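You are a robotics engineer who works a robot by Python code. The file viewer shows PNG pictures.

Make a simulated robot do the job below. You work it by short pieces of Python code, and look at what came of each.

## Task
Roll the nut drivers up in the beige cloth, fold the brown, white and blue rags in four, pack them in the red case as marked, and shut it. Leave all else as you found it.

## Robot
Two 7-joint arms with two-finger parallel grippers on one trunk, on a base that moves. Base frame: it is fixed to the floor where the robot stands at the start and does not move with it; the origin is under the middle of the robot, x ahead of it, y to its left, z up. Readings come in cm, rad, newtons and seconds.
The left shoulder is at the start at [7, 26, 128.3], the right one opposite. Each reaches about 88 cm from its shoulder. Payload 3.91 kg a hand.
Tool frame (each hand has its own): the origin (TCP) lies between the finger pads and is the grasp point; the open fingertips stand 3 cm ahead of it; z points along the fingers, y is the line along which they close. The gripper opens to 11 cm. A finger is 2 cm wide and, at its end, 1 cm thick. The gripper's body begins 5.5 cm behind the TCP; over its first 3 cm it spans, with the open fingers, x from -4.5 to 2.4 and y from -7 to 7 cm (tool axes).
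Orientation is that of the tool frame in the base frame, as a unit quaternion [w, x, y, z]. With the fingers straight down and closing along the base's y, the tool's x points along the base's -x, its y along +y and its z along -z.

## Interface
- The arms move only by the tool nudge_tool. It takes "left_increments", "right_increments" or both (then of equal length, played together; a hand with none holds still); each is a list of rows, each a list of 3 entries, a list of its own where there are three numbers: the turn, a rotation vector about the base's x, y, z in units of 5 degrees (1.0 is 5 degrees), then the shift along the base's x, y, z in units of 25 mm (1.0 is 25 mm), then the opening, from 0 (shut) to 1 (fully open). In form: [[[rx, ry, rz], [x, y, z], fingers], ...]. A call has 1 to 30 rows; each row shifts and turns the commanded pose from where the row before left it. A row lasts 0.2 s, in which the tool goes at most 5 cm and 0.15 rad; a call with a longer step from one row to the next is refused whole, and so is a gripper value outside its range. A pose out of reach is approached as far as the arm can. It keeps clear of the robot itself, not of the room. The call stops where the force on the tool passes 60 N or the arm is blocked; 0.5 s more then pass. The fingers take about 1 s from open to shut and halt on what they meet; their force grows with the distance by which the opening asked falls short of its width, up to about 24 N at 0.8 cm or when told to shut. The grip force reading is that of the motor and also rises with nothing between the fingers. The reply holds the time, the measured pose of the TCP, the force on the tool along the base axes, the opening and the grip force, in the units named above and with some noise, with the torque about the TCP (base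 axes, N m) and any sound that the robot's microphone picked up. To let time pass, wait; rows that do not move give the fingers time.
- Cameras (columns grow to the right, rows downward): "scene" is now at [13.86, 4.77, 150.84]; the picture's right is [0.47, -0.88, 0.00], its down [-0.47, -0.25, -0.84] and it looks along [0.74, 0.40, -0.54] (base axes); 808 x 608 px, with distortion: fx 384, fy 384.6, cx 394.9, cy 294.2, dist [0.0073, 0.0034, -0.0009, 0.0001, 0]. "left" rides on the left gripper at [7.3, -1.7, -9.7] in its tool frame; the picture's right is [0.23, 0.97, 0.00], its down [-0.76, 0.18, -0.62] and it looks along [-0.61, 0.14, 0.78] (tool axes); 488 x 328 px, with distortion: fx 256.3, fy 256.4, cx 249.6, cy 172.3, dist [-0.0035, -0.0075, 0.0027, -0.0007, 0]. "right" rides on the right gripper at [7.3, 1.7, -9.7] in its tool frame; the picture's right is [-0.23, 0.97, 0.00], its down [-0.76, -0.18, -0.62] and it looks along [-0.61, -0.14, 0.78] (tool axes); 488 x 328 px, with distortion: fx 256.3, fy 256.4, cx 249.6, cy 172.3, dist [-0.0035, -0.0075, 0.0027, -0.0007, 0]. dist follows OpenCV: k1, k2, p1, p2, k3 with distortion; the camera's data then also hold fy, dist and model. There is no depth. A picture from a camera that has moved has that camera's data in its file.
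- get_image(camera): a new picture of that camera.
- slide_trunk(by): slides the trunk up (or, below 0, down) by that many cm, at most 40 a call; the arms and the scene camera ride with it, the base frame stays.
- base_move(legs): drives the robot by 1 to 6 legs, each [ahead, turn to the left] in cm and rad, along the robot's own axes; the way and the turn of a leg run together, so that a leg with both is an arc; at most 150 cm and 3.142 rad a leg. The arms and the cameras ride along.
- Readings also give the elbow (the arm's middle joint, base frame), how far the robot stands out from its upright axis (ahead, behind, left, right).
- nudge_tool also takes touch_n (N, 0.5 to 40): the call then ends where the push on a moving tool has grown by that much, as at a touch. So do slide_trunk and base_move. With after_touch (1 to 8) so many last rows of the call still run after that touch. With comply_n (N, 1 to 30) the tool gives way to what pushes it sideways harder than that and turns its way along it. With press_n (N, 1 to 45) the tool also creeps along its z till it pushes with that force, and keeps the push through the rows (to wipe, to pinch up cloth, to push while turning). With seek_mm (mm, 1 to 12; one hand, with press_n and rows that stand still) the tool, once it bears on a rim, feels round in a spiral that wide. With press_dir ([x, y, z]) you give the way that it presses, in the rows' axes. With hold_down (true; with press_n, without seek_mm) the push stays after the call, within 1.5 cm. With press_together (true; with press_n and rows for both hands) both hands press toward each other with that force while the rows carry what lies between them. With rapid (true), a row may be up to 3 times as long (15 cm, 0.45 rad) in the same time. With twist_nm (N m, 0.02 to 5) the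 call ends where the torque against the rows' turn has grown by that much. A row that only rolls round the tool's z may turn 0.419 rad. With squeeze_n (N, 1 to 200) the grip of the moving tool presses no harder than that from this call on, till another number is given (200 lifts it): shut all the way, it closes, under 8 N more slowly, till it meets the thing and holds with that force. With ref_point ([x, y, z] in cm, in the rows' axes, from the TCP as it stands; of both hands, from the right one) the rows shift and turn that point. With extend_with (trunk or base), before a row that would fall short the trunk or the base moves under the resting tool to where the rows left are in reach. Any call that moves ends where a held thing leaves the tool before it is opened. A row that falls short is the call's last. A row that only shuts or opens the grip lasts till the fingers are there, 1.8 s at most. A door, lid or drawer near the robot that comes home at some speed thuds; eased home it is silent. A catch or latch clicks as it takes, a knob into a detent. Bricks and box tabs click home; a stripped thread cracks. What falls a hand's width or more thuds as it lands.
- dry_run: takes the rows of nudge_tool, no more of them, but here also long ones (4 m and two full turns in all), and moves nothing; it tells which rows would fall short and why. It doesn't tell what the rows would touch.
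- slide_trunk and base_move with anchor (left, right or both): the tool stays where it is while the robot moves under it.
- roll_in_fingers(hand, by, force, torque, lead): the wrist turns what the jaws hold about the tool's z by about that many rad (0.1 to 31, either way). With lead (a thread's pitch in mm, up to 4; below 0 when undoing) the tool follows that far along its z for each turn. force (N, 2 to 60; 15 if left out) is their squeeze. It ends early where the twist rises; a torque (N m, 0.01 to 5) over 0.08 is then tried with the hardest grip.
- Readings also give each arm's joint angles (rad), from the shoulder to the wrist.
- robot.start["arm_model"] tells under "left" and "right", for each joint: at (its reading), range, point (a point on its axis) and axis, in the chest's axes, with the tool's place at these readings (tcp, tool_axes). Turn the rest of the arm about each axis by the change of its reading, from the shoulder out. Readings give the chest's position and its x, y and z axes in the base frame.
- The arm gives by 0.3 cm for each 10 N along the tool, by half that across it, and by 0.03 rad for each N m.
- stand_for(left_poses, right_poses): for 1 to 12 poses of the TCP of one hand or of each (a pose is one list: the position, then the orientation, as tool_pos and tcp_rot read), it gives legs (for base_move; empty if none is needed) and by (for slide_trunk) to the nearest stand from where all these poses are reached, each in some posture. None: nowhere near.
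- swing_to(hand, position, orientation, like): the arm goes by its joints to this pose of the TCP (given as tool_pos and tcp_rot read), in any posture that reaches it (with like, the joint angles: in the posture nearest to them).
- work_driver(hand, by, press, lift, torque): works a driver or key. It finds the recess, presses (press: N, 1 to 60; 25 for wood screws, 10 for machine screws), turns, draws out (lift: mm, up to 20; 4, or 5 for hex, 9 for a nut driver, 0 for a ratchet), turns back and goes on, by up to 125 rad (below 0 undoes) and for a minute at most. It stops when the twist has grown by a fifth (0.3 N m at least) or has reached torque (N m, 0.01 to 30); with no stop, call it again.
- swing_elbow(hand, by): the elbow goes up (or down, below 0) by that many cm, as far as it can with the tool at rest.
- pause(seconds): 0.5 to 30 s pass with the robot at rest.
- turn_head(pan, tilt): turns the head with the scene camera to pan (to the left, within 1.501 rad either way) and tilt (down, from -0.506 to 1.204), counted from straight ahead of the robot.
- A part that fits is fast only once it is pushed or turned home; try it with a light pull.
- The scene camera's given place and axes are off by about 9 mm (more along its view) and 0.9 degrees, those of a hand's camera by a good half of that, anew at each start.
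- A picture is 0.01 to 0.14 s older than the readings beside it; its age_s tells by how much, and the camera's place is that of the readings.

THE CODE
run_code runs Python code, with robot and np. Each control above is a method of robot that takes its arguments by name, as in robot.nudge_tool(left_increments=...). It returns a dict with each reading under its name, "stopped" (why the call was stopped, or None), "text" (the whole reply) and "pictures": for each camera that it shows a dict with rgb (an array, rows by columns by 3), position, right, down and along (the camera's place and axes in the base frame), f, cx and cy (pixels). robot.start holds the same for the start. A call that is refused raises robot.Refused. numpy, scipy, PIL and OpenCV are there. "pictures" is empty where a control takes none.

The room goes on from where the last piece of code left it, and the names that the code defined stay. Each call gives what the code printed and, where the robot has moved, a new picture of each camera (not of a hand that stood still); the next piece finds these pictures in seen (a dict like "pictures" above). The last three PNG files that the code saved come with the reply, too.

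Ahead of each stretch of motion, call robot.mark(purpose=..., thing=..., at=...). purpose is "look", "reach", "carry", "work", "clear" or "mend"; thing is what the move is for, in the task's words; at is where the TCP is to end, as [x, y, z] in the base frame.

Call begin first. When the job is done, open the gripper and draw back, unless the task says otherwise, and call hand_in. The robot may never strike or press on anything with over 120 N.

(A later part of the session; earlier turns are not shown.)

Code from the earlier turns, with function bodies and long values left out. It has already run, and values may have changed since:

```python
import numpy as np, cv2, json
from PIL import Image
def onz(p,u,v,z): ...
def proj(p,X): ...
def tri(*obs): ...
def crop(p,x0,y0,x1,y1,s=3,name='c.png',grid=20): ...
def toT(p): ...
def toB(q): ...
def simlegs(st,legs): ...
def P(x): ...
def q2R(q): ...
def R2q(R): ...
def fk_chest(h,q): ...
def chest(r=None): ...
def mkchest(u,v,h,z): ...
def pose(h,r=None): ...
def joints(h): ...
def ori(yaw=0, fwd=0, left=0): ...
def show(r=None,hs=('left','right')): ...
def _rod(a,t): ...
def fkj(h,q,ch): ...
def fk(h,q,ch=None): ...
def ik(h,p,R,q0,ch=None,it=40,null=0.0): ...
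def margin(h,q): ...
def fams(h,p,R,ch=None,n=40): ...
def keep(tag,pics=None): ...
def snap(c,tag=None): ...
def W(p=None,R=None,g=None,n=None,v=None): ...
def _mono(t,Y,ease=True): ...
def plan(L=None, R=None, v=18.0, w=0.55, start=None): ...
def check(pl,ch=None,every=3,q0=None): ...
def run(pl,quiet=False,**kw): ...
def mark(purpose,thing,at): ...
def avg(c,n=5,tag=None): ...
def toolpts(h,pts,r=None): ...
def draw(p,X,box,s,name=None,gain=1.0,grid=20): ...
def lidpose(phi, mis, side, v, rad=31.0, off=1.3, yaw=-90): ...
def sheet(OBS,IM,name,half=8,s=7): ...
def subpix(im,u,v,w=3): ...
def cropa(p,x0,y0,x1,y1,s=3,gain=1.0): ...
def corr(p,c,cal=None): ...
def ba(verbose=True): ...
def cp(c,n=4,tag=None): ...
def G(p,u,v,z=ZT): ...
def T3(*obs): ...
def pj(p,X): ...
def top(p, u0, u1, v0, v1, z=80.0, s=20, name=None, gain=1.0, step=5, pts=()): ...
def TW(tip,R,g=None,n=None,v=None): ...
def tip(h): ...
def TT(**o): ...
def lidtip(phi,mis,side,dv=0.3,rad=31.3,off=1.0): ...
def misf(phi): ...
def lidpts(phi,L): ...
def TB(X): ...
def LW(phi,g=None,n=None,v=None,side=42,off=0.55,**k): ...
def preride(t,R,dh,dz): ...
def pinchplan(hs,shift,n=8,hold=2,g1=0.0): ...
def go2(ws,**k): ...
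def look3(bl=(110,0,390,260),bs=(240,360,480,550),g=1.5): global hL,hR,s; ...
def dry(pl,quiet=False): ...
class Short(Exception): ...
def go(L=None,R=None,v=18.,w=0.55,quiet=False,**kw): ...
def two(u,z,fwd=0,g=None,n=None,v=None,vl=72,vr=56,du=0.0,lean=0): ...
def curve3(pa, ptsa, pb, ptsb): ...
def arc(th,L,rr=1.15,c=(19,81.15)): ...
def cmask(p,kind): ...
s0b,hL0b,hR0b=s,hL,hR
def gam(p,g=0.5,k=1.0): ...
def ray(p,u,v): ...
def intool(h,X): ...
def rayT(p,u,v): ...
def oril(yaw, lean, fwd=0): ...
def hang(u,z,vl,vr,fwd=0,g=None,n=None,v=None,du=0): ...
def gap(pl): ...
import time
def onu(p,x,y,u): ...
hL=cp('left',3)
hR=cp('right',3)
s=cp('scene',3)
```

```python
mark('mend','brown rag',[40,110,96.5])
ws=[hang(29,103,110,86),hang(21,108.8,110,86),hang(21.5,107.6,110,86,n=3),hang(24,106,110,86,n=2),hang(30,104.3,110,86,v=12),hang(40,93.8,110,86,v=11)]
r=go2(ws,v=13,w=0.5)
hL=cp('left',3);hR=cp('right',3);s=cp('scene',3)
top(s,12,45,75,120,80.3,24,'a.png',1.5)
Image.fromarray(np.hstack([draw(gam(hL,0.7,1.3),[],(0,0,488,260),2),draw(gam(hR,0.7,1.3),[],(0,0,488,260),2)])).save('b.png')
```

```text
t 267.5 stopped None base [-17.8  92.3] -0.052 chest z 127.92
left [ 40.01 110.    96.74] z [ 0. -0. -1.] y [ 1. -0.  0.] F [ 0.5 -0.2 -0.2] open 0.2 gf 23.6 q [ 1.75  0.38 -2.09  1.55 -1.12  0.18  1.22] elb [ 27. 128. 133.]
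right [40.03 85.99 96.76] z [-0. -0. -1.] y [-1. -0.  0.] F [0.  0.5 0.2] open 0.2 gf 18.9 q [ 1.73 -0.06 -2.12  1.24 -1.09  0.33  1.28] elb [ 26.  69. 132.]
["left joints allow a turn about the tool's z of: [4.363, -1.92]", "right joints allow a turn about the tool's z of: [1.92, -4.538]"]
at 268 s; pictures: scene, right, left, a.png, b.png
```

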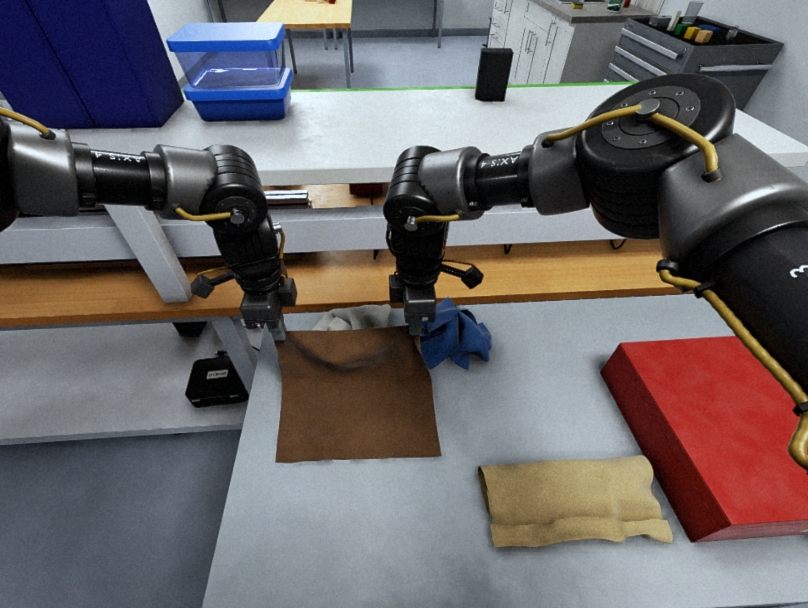

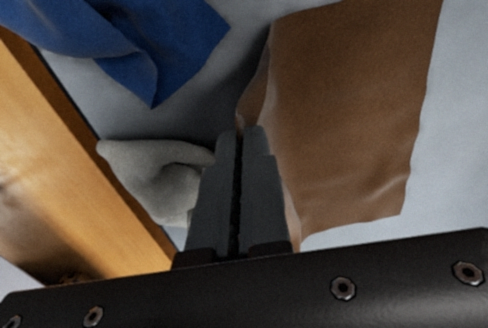

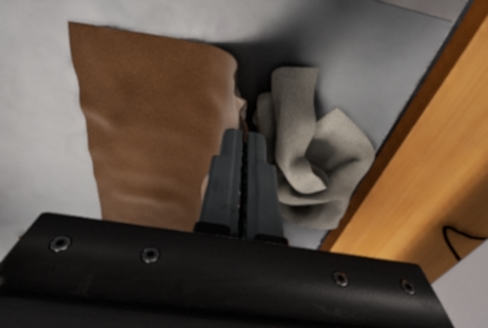

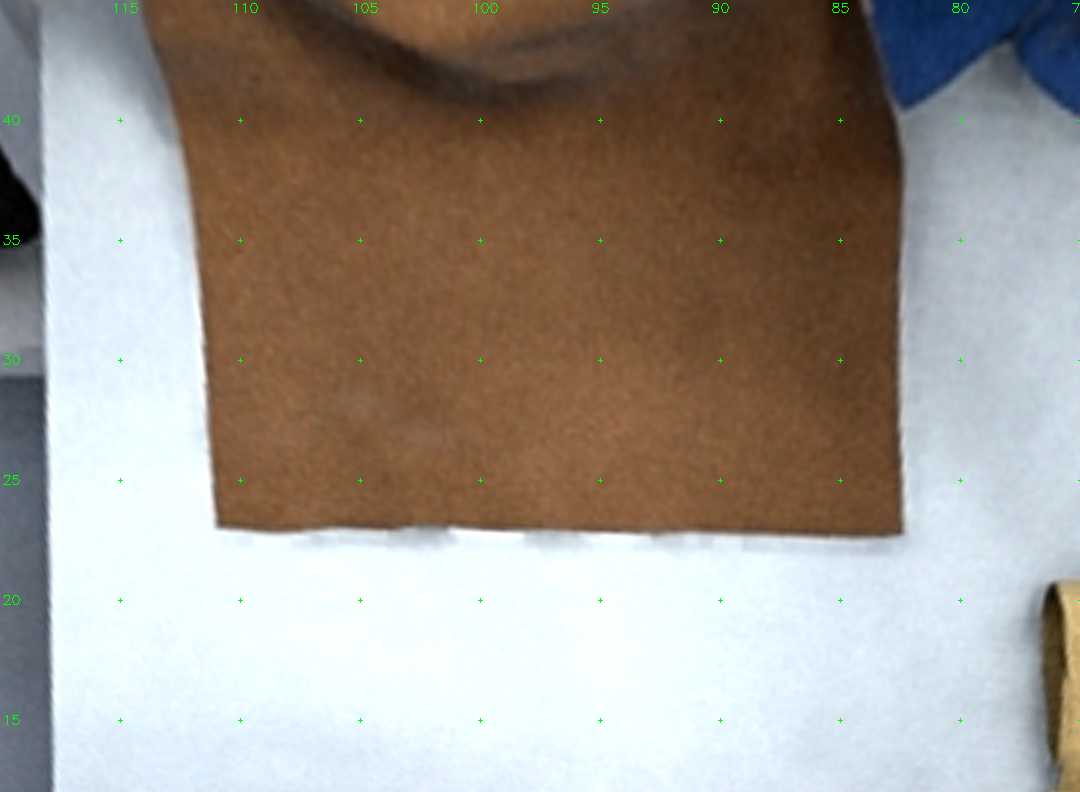

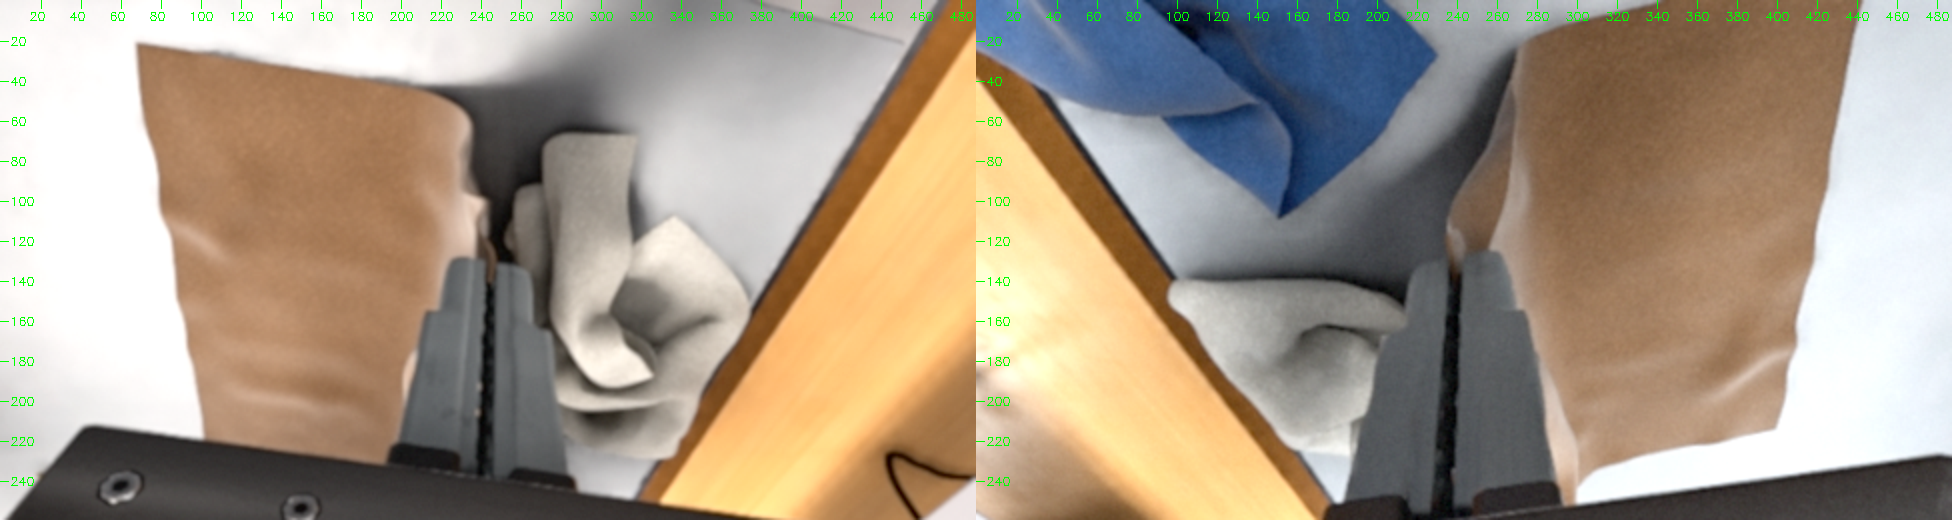

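```python
mark('work','brown rag',[24,110,84])
r=run(plan([hang(37.8,93.4,110.1,84.6)[0]],[hang(37.8,93.4,110.1,84.6)[1]],v=2.5),touch_n=2.5)
hL=cp('left',3);hR=cp('right',3);s=cp('scene',3)
draw(s,[],(250,300,470,480),5,'a.png',1.8,10)
```

```text
t 269.6 stopped None base [-17.8  92.3] -0.052 chest z 127.92
left [ 37.74 110.1   96.44] z [ 0.    0.01 -1.  ] y [1.   0.01 0.  ] F [ 0.9 -0.  -0.1] open 0.2 gf 22.8 q [ 1.75  0.41 -2.08  1.66 -1.13  0.12  1.29] elb [ 27. 129. 133.]
right [37.8  84.59 96.42] z [-0. -0. -1.] y [-1. -0.  0.] F [0.1 0.6 0.1] open 0.2 gf 19.1 q [ 1.74  0.01 -2.09  1.38 -1.09  0.26  1.34] elb [ 26.  66. 133.]
["left joints allow a turn about the tool's z of: [4.363, -1.745]", "right joints allow a turn about the tool's z of: [1.745, -4.538]"]
at 270 s; pictures: scene, right, left, a.png
```

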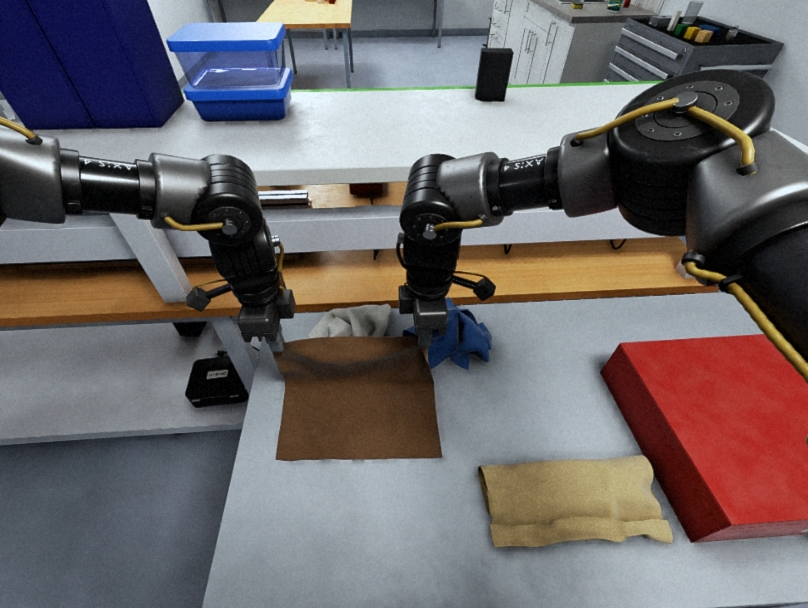

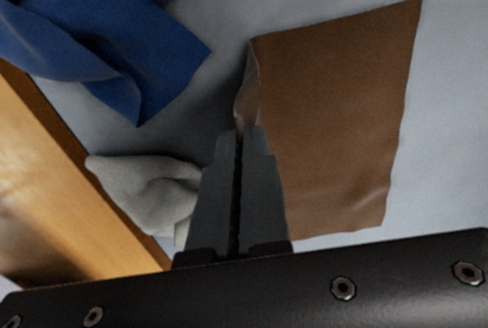

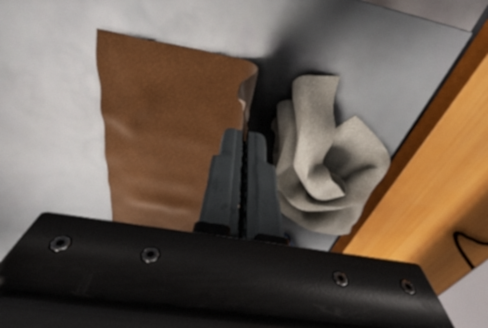

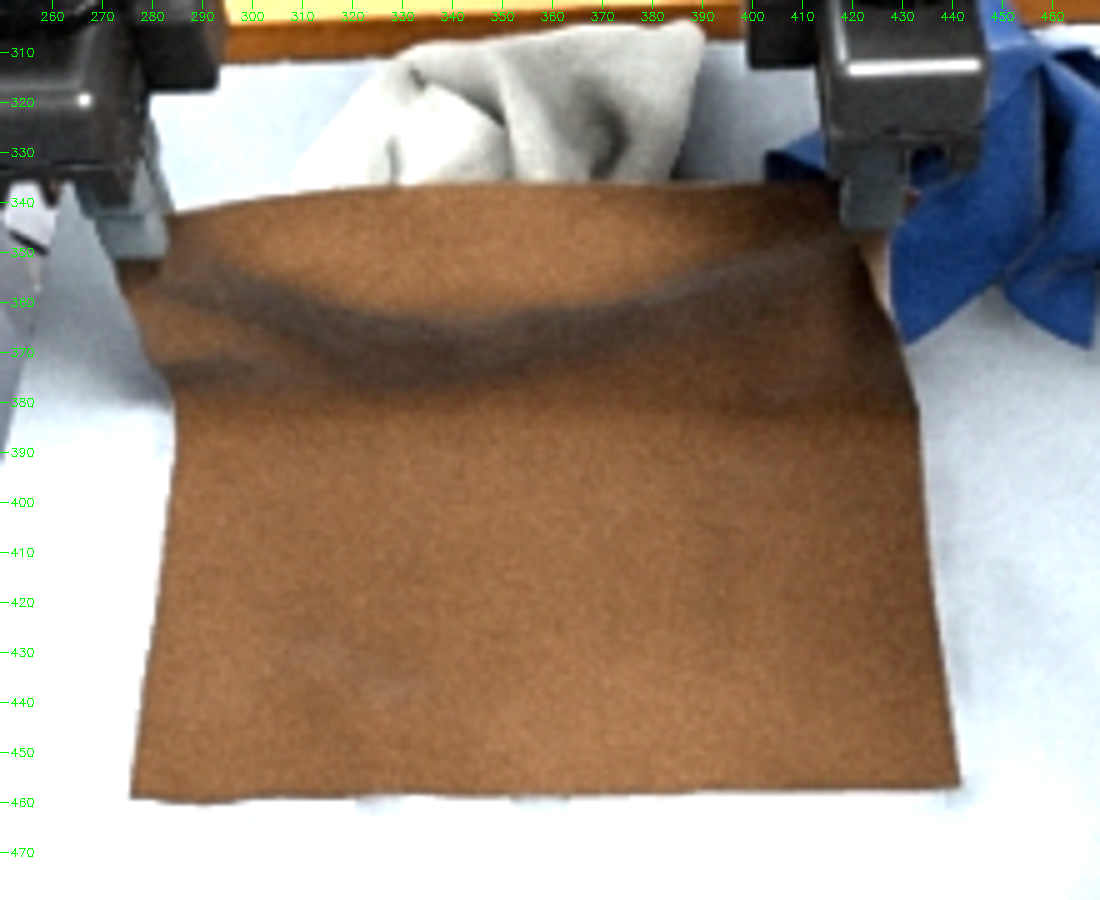

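```python
ws=[hang(33,92.4,110.1,83.9),hang(27.3,87.8,110.1,83.9,5),hang(24.6,83.3,110.1,83.9,9),hang(24.0,81.2,110.1,83.9,10,n=3)]
r=go2(ws,v=9,w=0.5)
hL=cp('left',3);hR=cp('right',3);s=cp('scene',3)
top(s,12,45,75,120,80.5,24,'a.png',1.5)
Image.fromarray(np.hstack([draw(gam(hL,0.7,1.3),[],(100,0,488,260),2),draw(gam(hR,0.7,1.3),[],(0,0,388,260),2)])).save('b.png')
```

```text
t 272.9 stopped None base [-17.8  92.3] -0.052 chest z 127.92
left [ 23.49 110.08  84.37] z [ 0.17 -0.   -0.99] y [ 0.99 -0.01  0.17] F [ 0.2 -0.1  5.9] open 0.2 gf 23.2 q [ 1.47  0.43 -2.19  2.1  -1.03 -0.57  1.64] elb [ 26. 129. 123.]
right [23.41 83.88 84.18] z [ 0.17  0.01 -0.98] y [-0.98  0.   -0.17] F [0.4 0.6 1.4] open 0.2 gf 18.6 q [ 1.5   0.04 -2.18  1.89 -1.02 -0.43  1.76] elb [ 26.  65. 123.]
["left joints allow a turn about the tool's z of: [4.712, -1.396]", "right joints allow a turn about the tool's z of: [1.222, -4.887]"]
at 273 s; pictures: scene, right, left, a.png, b.png
```

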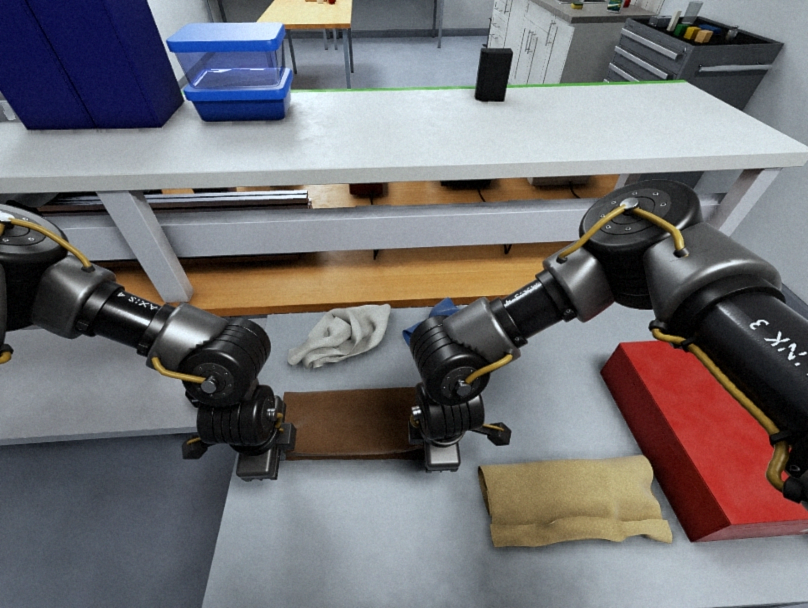

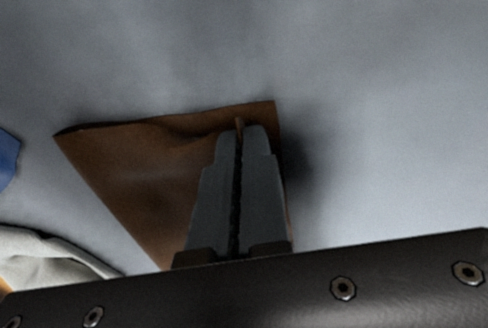

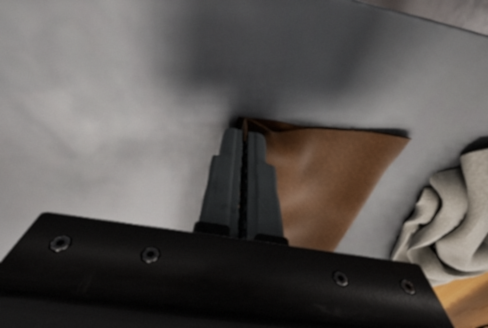

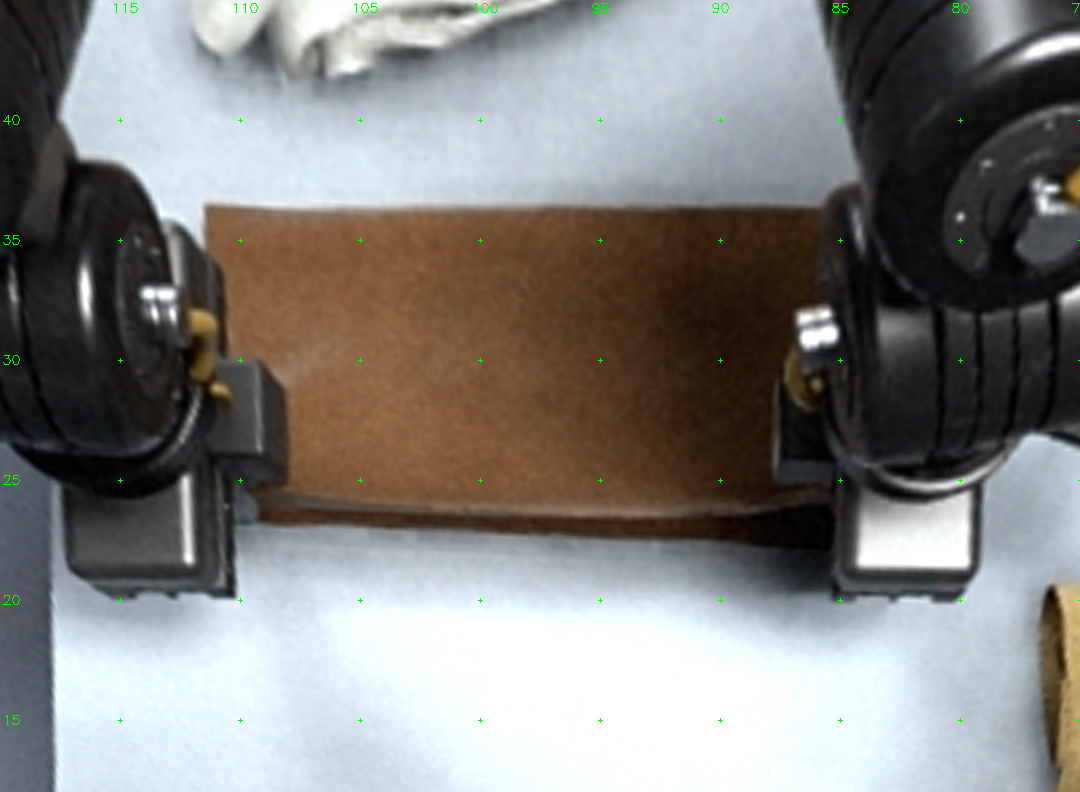

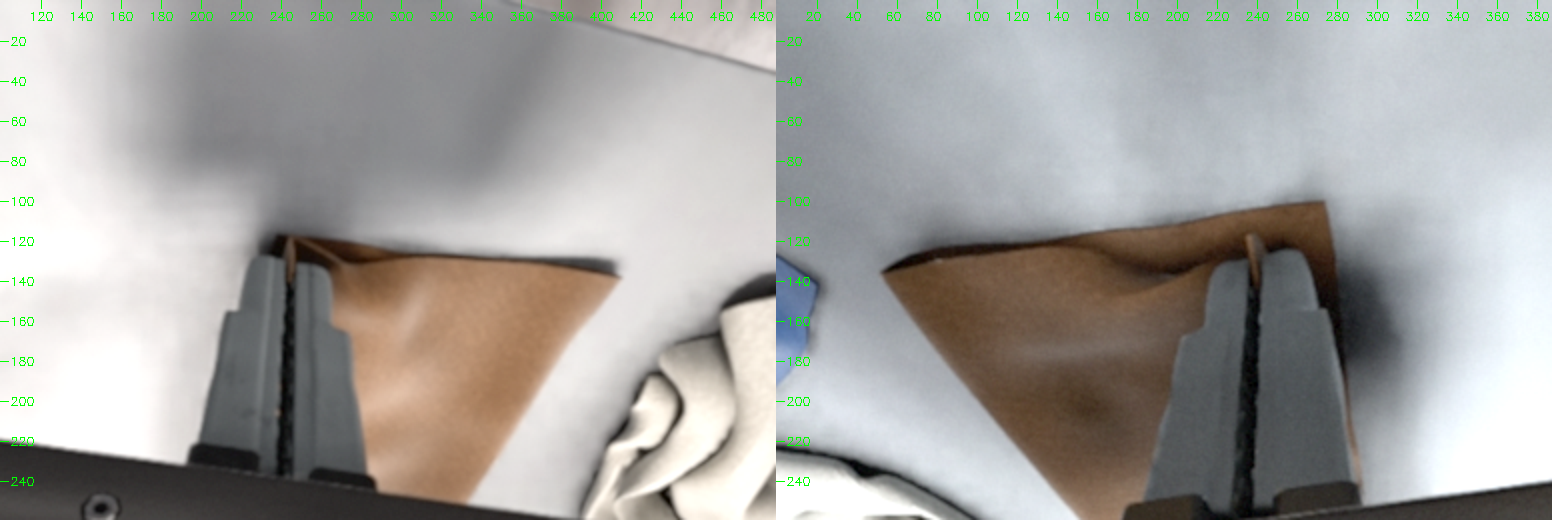

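```python
mark('clear','brown rag',[24,114,98])
L=[TW([24.3,110.1,81.7],ori(270,10,0),3.6,n=4),TW([24,110.5,86],ori(270,8,0),4.5),TW([25,116,95],ori(270,0,-8),4.5)]
R_=[TW([24.0,83.9,81.6],ori(-270,10,0),3.6,n=4),TW([24,83.9,86],ori(-270,8,0),4.5),TW([27,86,91],ori(-235,0,6),4.8)]
r=go(L,R_,v=14,w=0.6)
hL=cp('left',3);hR=cp('right',3);s=cp('scene',4)
top(s,12,45,75,120,80.5,24,'a.png',1.5)
Image.fromarray(np.hstack([draw(gam(hL,0.7,1.3),[],(100,0,488,260),2),draw(gam(hR,0.7,1.3),[],(0,0,388,260),2)])).save('b.png')
```

```text
t 277.2 stopped None base [-17.8  92.3] -0.052 chest z 127.81
left [ 25.09 116.44  97.79] z [ 0.   -0.14 -0.99] y [1. 0. 0.] F [ 0.3 -0.5 -0.1] open 4.47 gf 0.1 q [ 1.8   0.79 -2.08  2.23 -1.06 -0.06  1.43] elb [ 20. 141. 133.]
right [27.04 85.69 94.02] z [ 0.    0.11 -0.99] y [-0.82 -0.57 -0.06] F [ 0.4  0.7 -0.1] open 4.82 gf 0.1 q [ 1.71  0.12 -2.07  1.86 -0.97 -0.01  1.05] elb [ 26.  62. 132.]
["left joints allow a turn about the tool's z of: [4.363, -1.571]", "right joints allow a turn about the tool's z of: [2.094, -4.189]"]
at 277 s; pictures: scene, right, left, a.png, b.png
```

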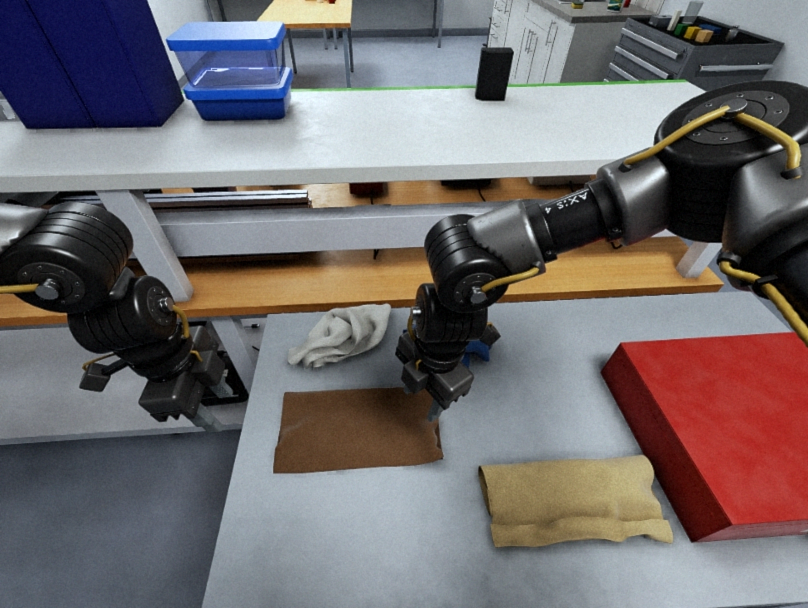

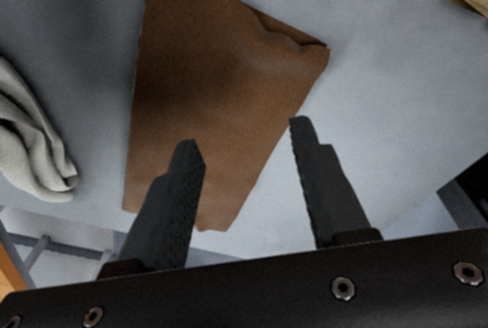

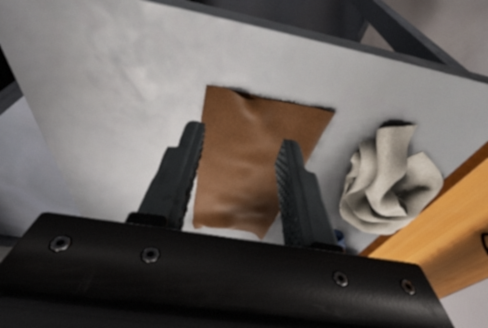

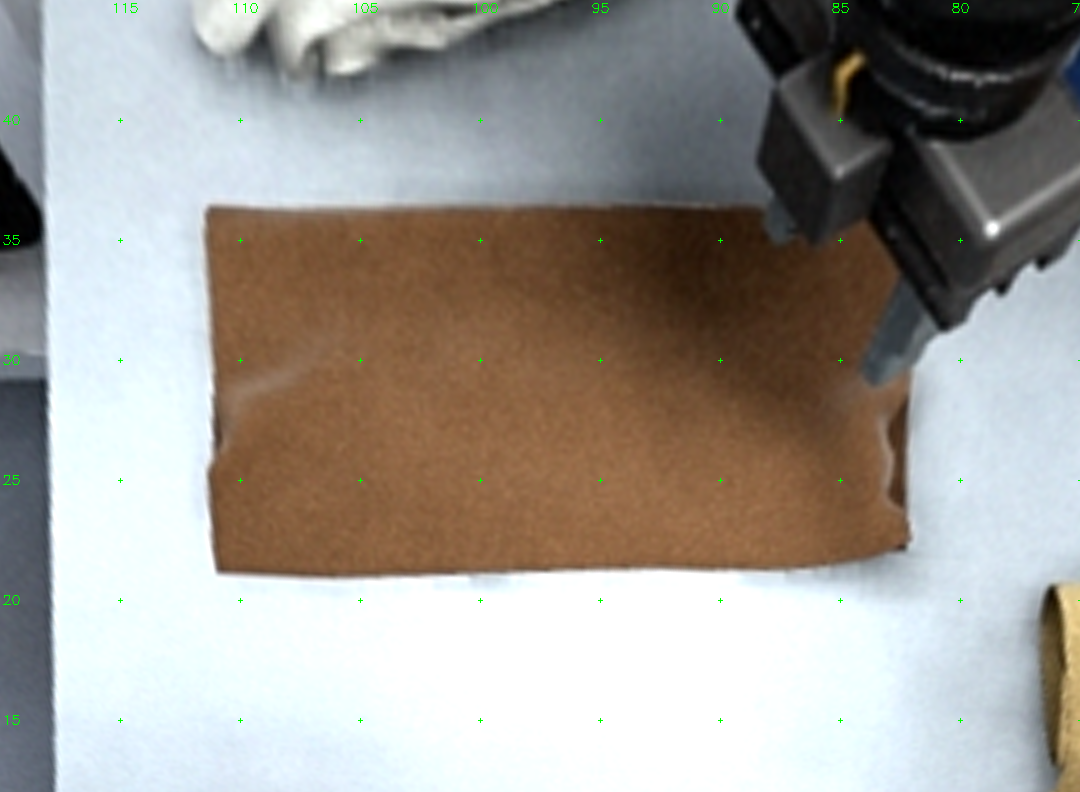

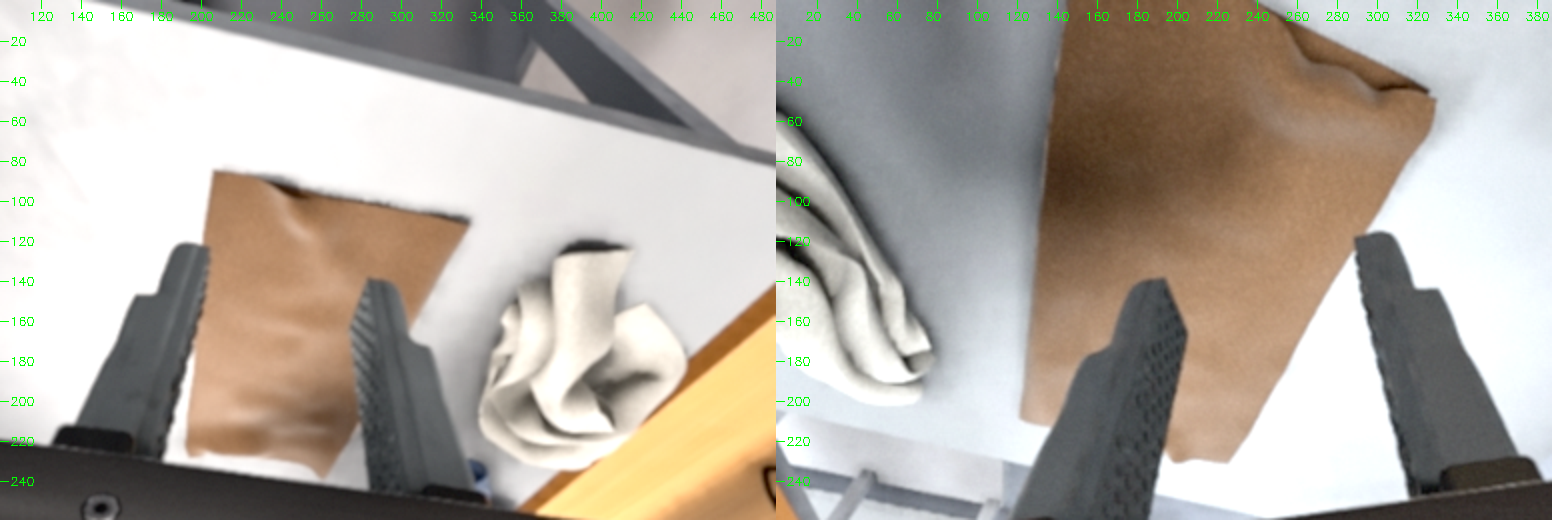

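```python
mark('reach','brown rag',[28.8,96.7,83.4])
R_=[TW([28.8,96.0,85],ori(-185,0,0),6.6),TW([28.8,96.7,80.65],ori(-180),6.6,n=4)]
r=go(None,R_,v=14,w=0.6,quiet=True)
r=run(pinchplan(['right'],{'right':[0,0,0]},n=11,hold=2),press_n=7)
hL=cp('left',3);hR=cp('right',3);s=cp('scene',4)
Image.fromarray(np.hstack([draw(gam(hL,0.7,1.3),[],(100,0,400,260),3),draw(gam(hR,0.7,1.3),[],(0,0,488,260),3)[:,:1200]])).save('b.png')
```

```text
t 285.4 stopped None base [-17.8  92.3] -0.052 chest z 127.95
right [28.83 96.66 83.21] z [ 0.  0. -1.] y [-0. -1. -0.] F [-0.7 -0.4  6. ] open 0.33 gf 24.3 q [ 1.42 -0.26 -2.1   1.24 -1.06  0.02 -0.08] elb [ 24.  77. 121.]
["right joints allow a turn about the tool's z of: [3.316, -3.142]"]
at 285 s; pictures: scene, right
```

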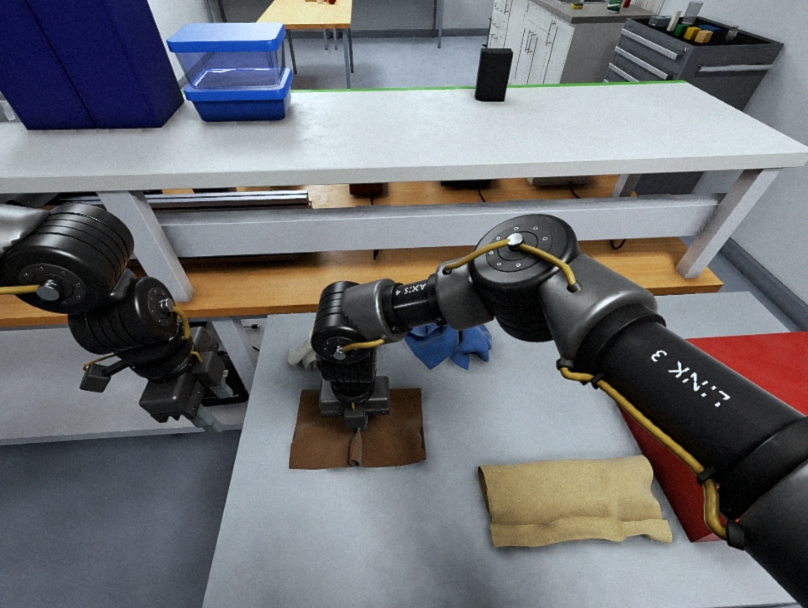

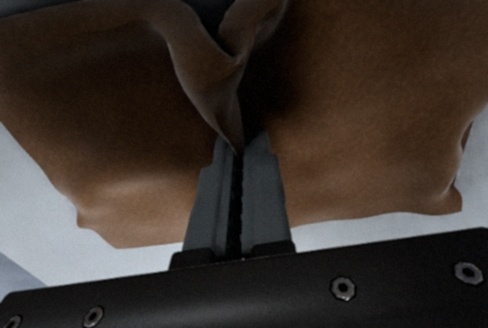

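```python
top(s,15,42,78,116,80.5,26,'a.png',1.7)
draw(gam(hL,0.7,1.3),[],(150,60,380,260),4,'b.png')
```

```text
at 285 s; pictures: a.png, b.png
```

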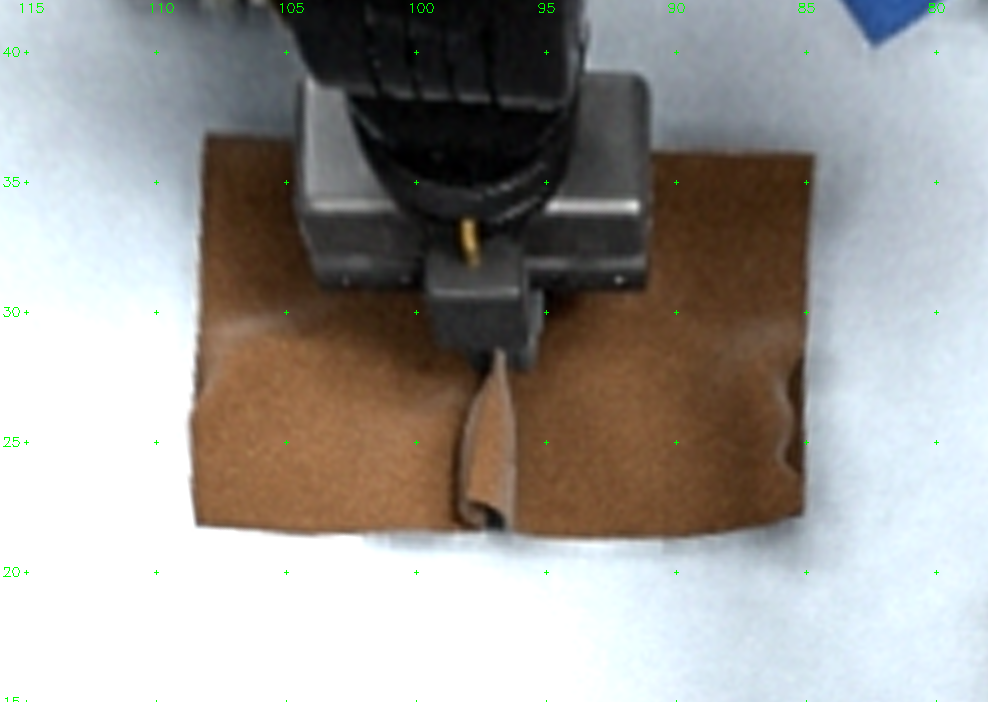

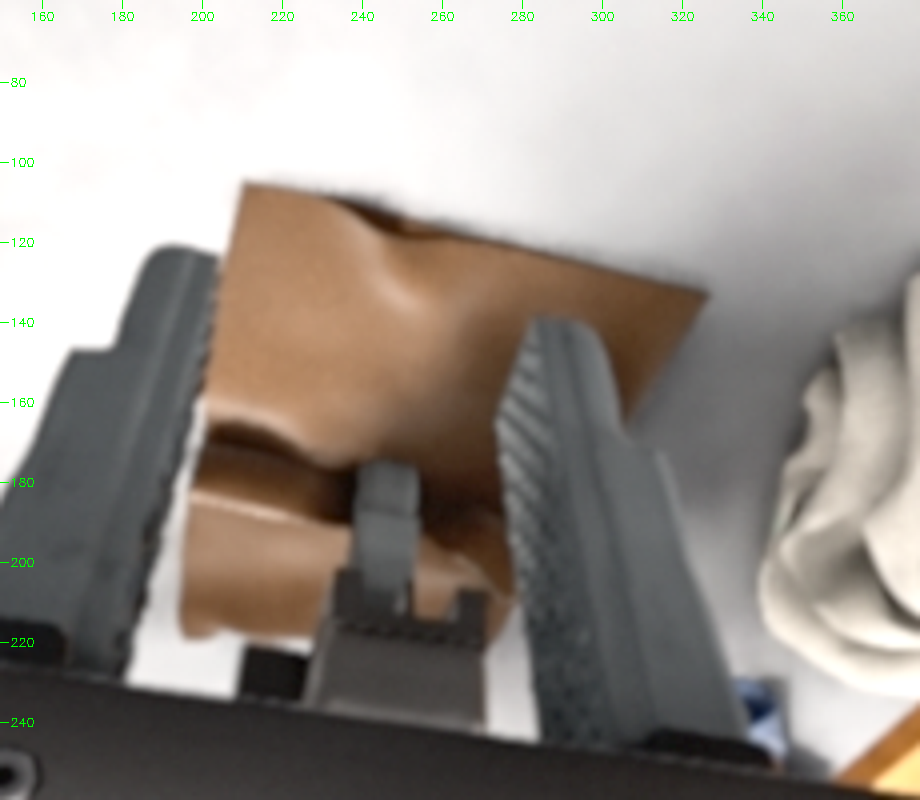

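```python
mark('work','brown rag',[33,80,99])
R_=[TW([28.8,96.7,86],ori(-180)),TW([29.2,95,94],ori(-175)),TW([33,80,96],ori(-130))]
r=go(None,R_,v=12,w=0.5)
hL=cp('left',2);hR=cp('right',2);s=cp('scene',2)
draw(s,[],(380,300,540,460),6,'a.png',1.8,10)
draw(gam(hR,0.7,1.3),[],(100,0,400,260),3,'b.png')
```

```text
t 288.9 stopped None base [-17.8  92.3] -0.052 chest z 127.93
right [32.92 80.06 98.75] z [ 0.  0. -1.] y [ 0.77 -0.64  0.  ] F [ 0.5  0.7 -0.3] open 0.33 gf 23.9 q [ 1.81  0.18 -2.07  1.72 -1.08  0.17 -0.97] elb [ 25.  60. 136.]
["right joints allow a turn about the tool's z of: [4.014, -2.094]"]
at 289 s; pictures: scene, right, a.png, b.png
```

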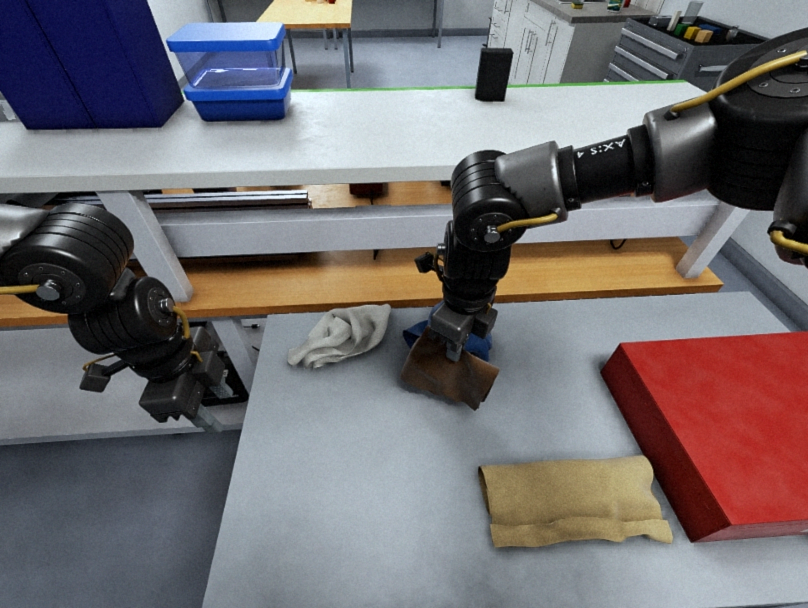

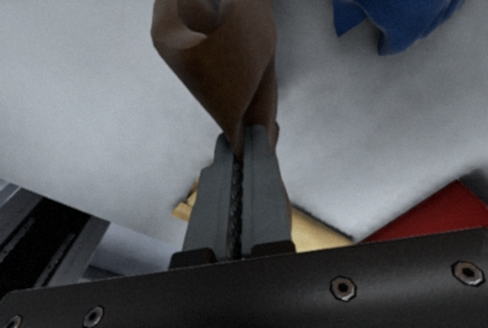

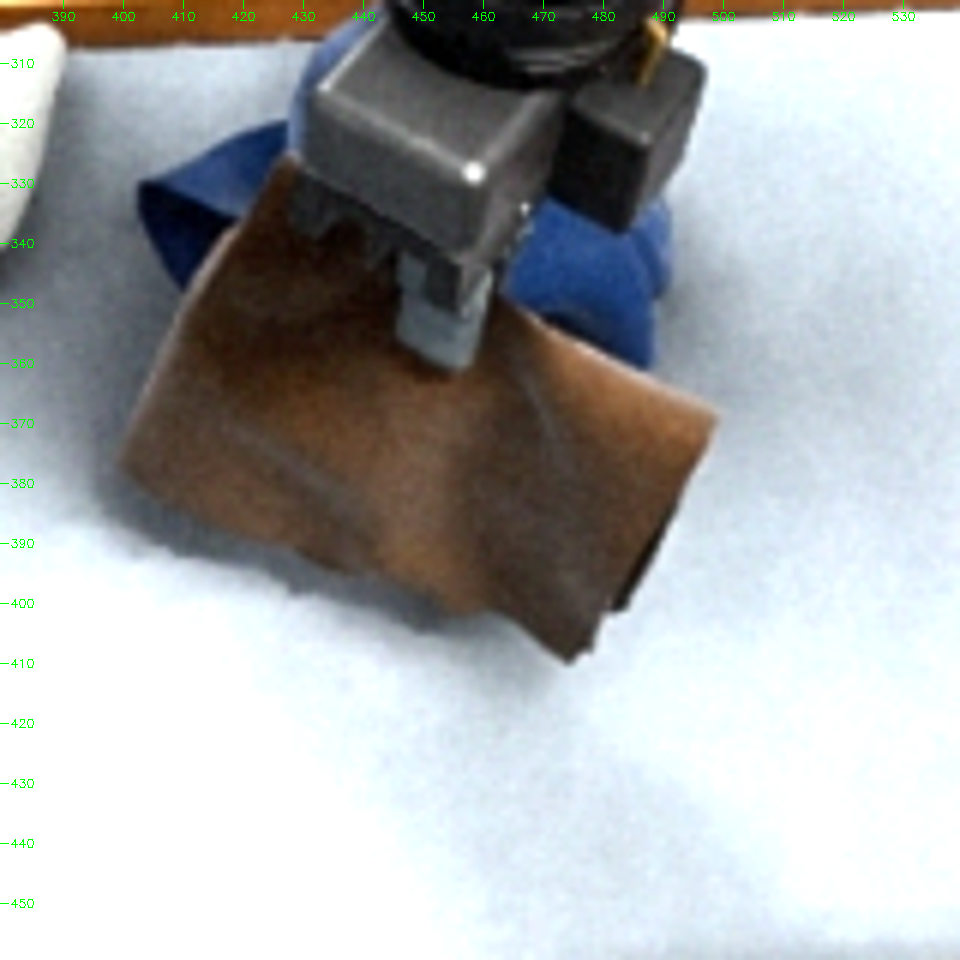

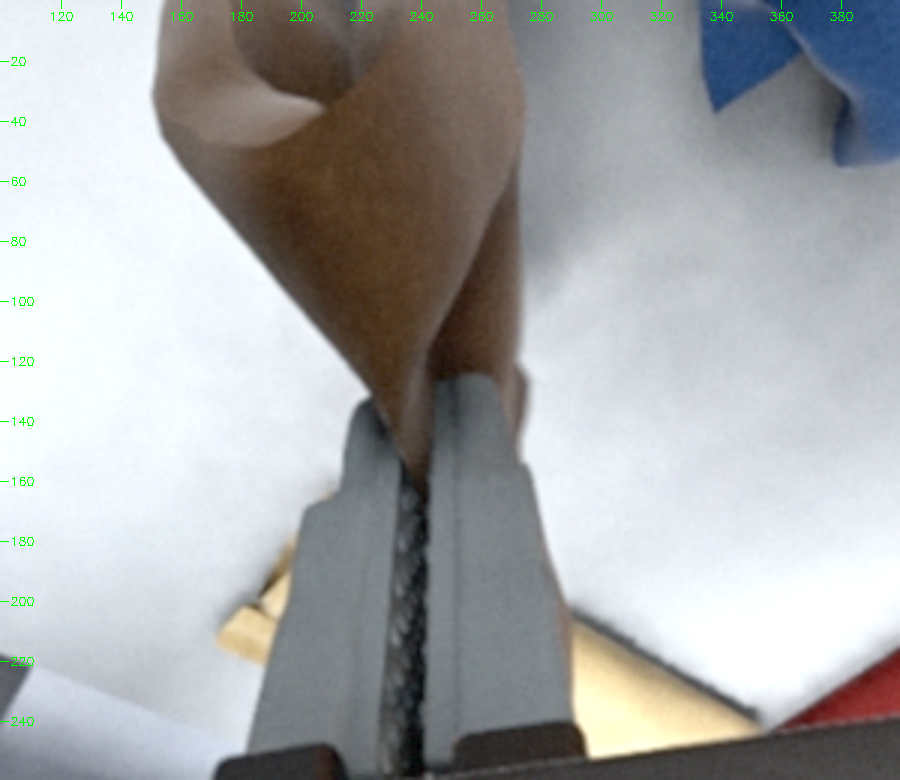

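```python
s=cp('scene',8);hL=cp('left',8)
draw(s,[],(275,290,405,380),10,'a.png',1.0,10)
Image.fromarray(np.hstack([draw(hL,[],(325,105,455,245),7,gain=1.5,grid=10),draw(hL0b,[],(330,85,460,225),7,gain=1.2,grid=10)])).save('b.png')
sW,hLW=s,hL
```

```text
at 290 s; pictures: a.png, b.png
```

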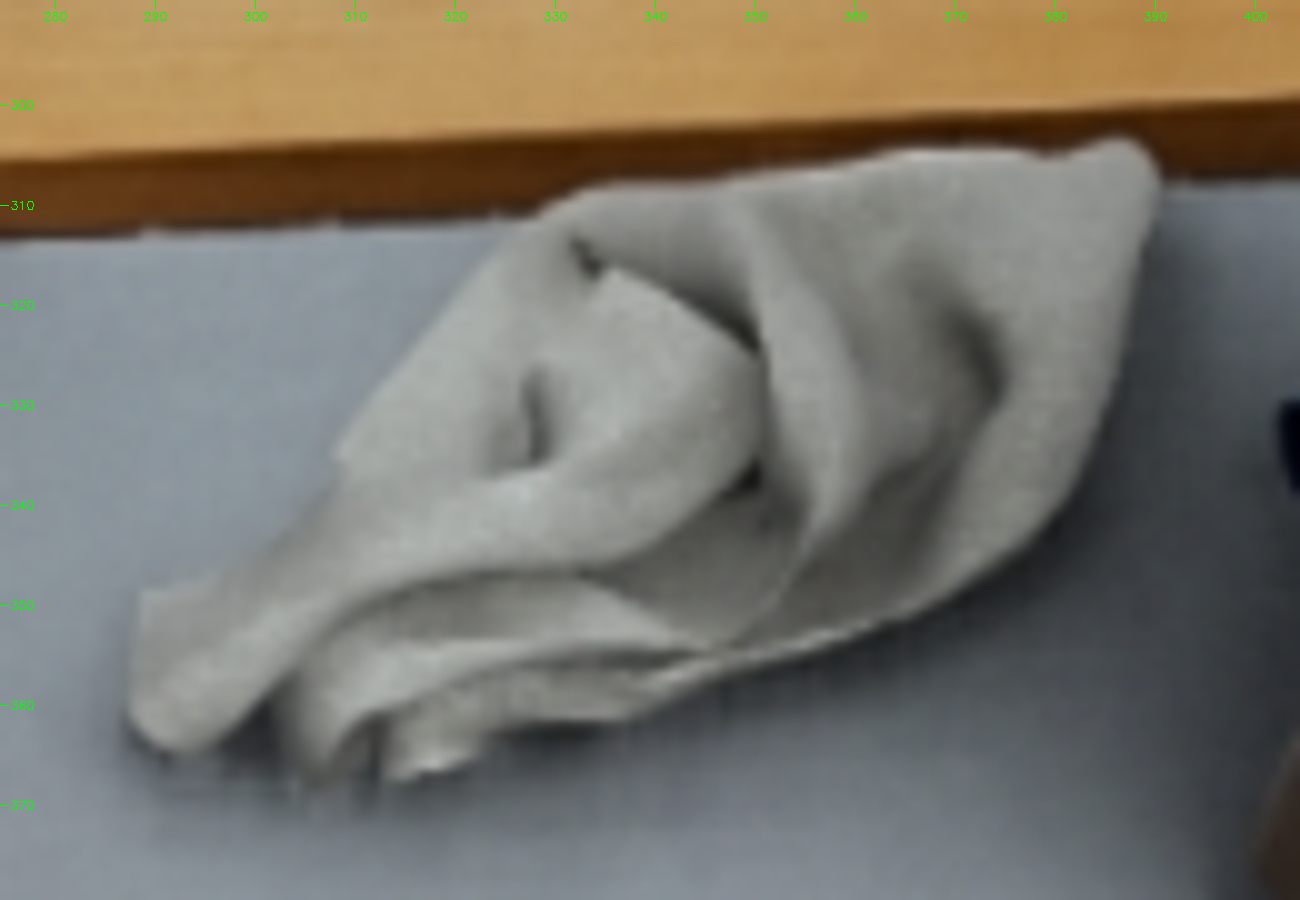

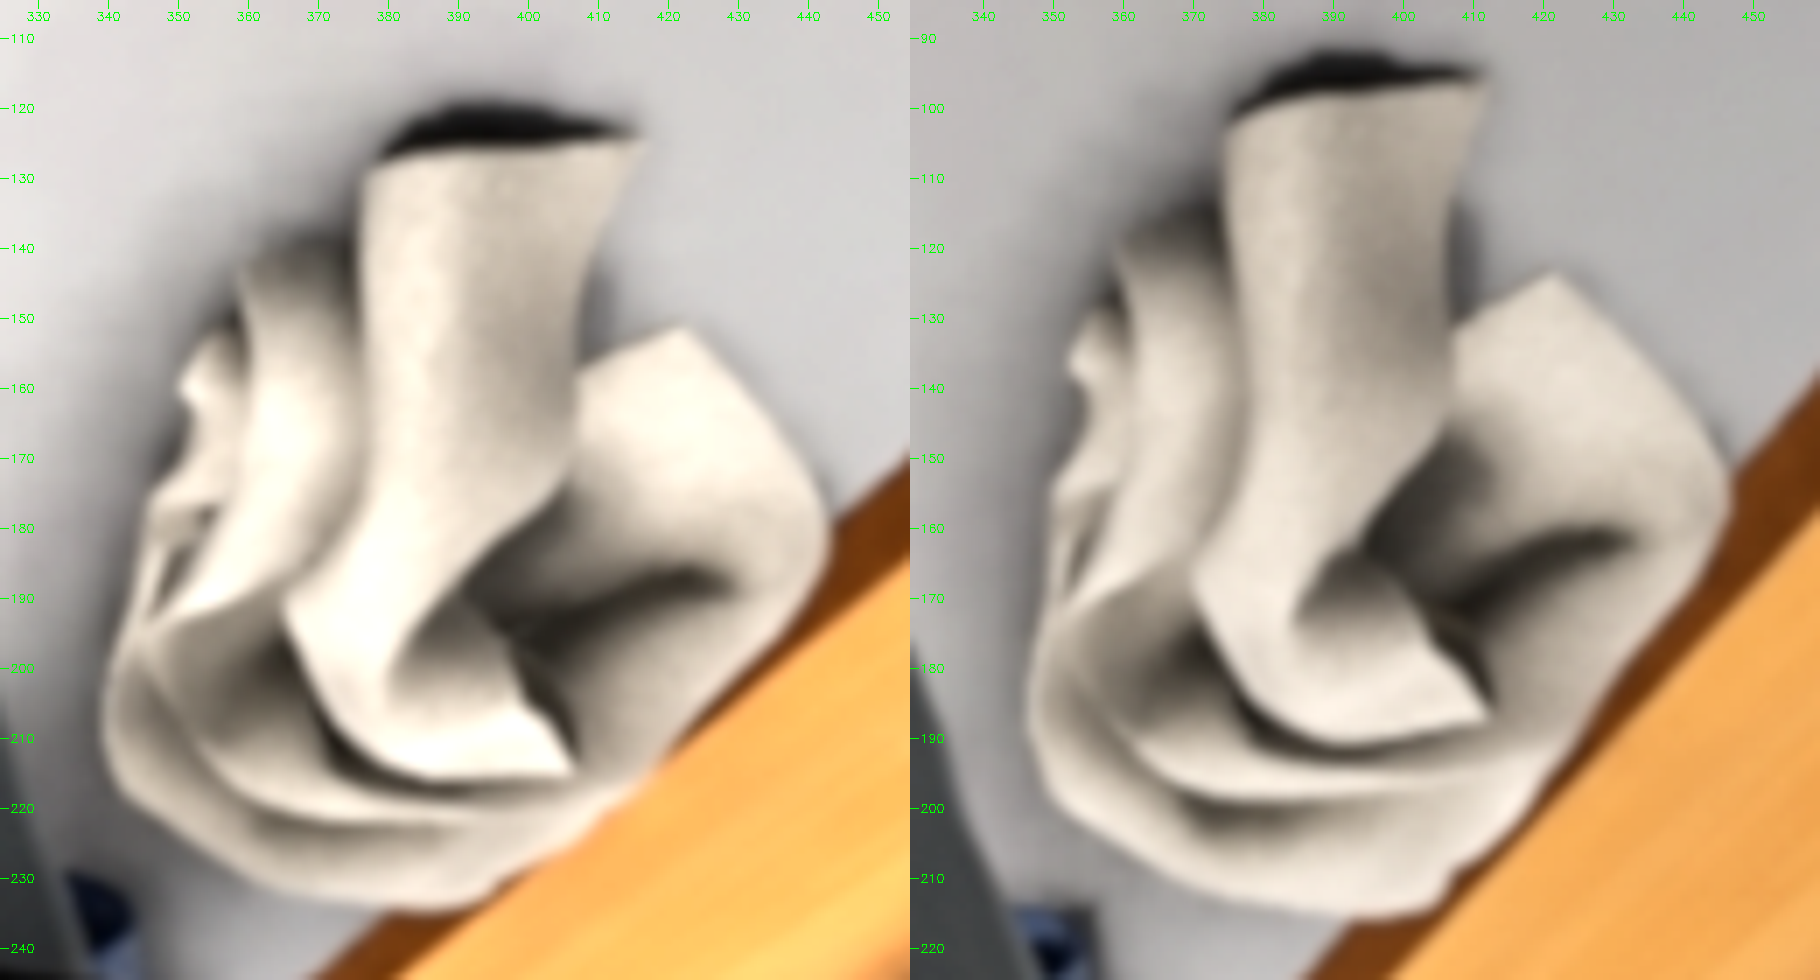

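```python
for n_,a,b in [('W1',(288.5,349),(416,124)),('W2',(308,335),(422,151)),('W3',(336,316),(406,215)),('tube',(292,364.5),(377,130)),('W5',(313,367),(350,160))]:
    print(n_,T3((sW,*a),(hLW,*b)))
print(curve3(hLW,[(410,124.5),(400,125),(390,126),(382,127)],sW,[(288.5,349),(288,355),(287.5,361),(292,364.5),(297,363)]))
print(curve3(hLW,[(412,132),(408,145),(407,158),(405,172),(393,185),(382,197)],sW,[(288.5,349),(297,347),(304,341),(310,337),(320,337),(329,336),(329,328)]))
print(G(sW,388,304,81),G(sW,388,304,83))
```

```text
W1 (array([ 47.01, 112.2 ,  80.07]), [0.1, 0.1])
W2 (array([ 50.9 , 108.49,  79.84]), [0.06, 0.06])
W3 (array([ 51.02, 101.6 ,  85.69]), [0.11, 0.11])
tube (array([ 42.38, 110.66,  80.9 ]), [0.11, 0.11])
W5 (array([ 40.97, 106.08,  81.88]), [0.04, 0.04])
[([46.0, 112.1, 80.3], 0.0), ([44.7, 111.9, 80.6], 0.01), ([43.3, 111.7, 81.0], 0.0), ([43.0, 110.9, 80.4], 0.0)]
[([46.0, 111.8, 81.4], 0.04), ([47.0, 109.9, 81.3], 0.01), ([47.2, 108.7, 82.4], 0.01), ([47.6, 107.2, 83.3], 0.02), ([44.9, 107.1, 86.1], 0.0), ([42.6, 107.0, 88.4], 0.0)]
[58.51 90.29 81.  ] [56.65 90.33 83.  ]
at 290 s; pictures: none, as the robot has not moved
```

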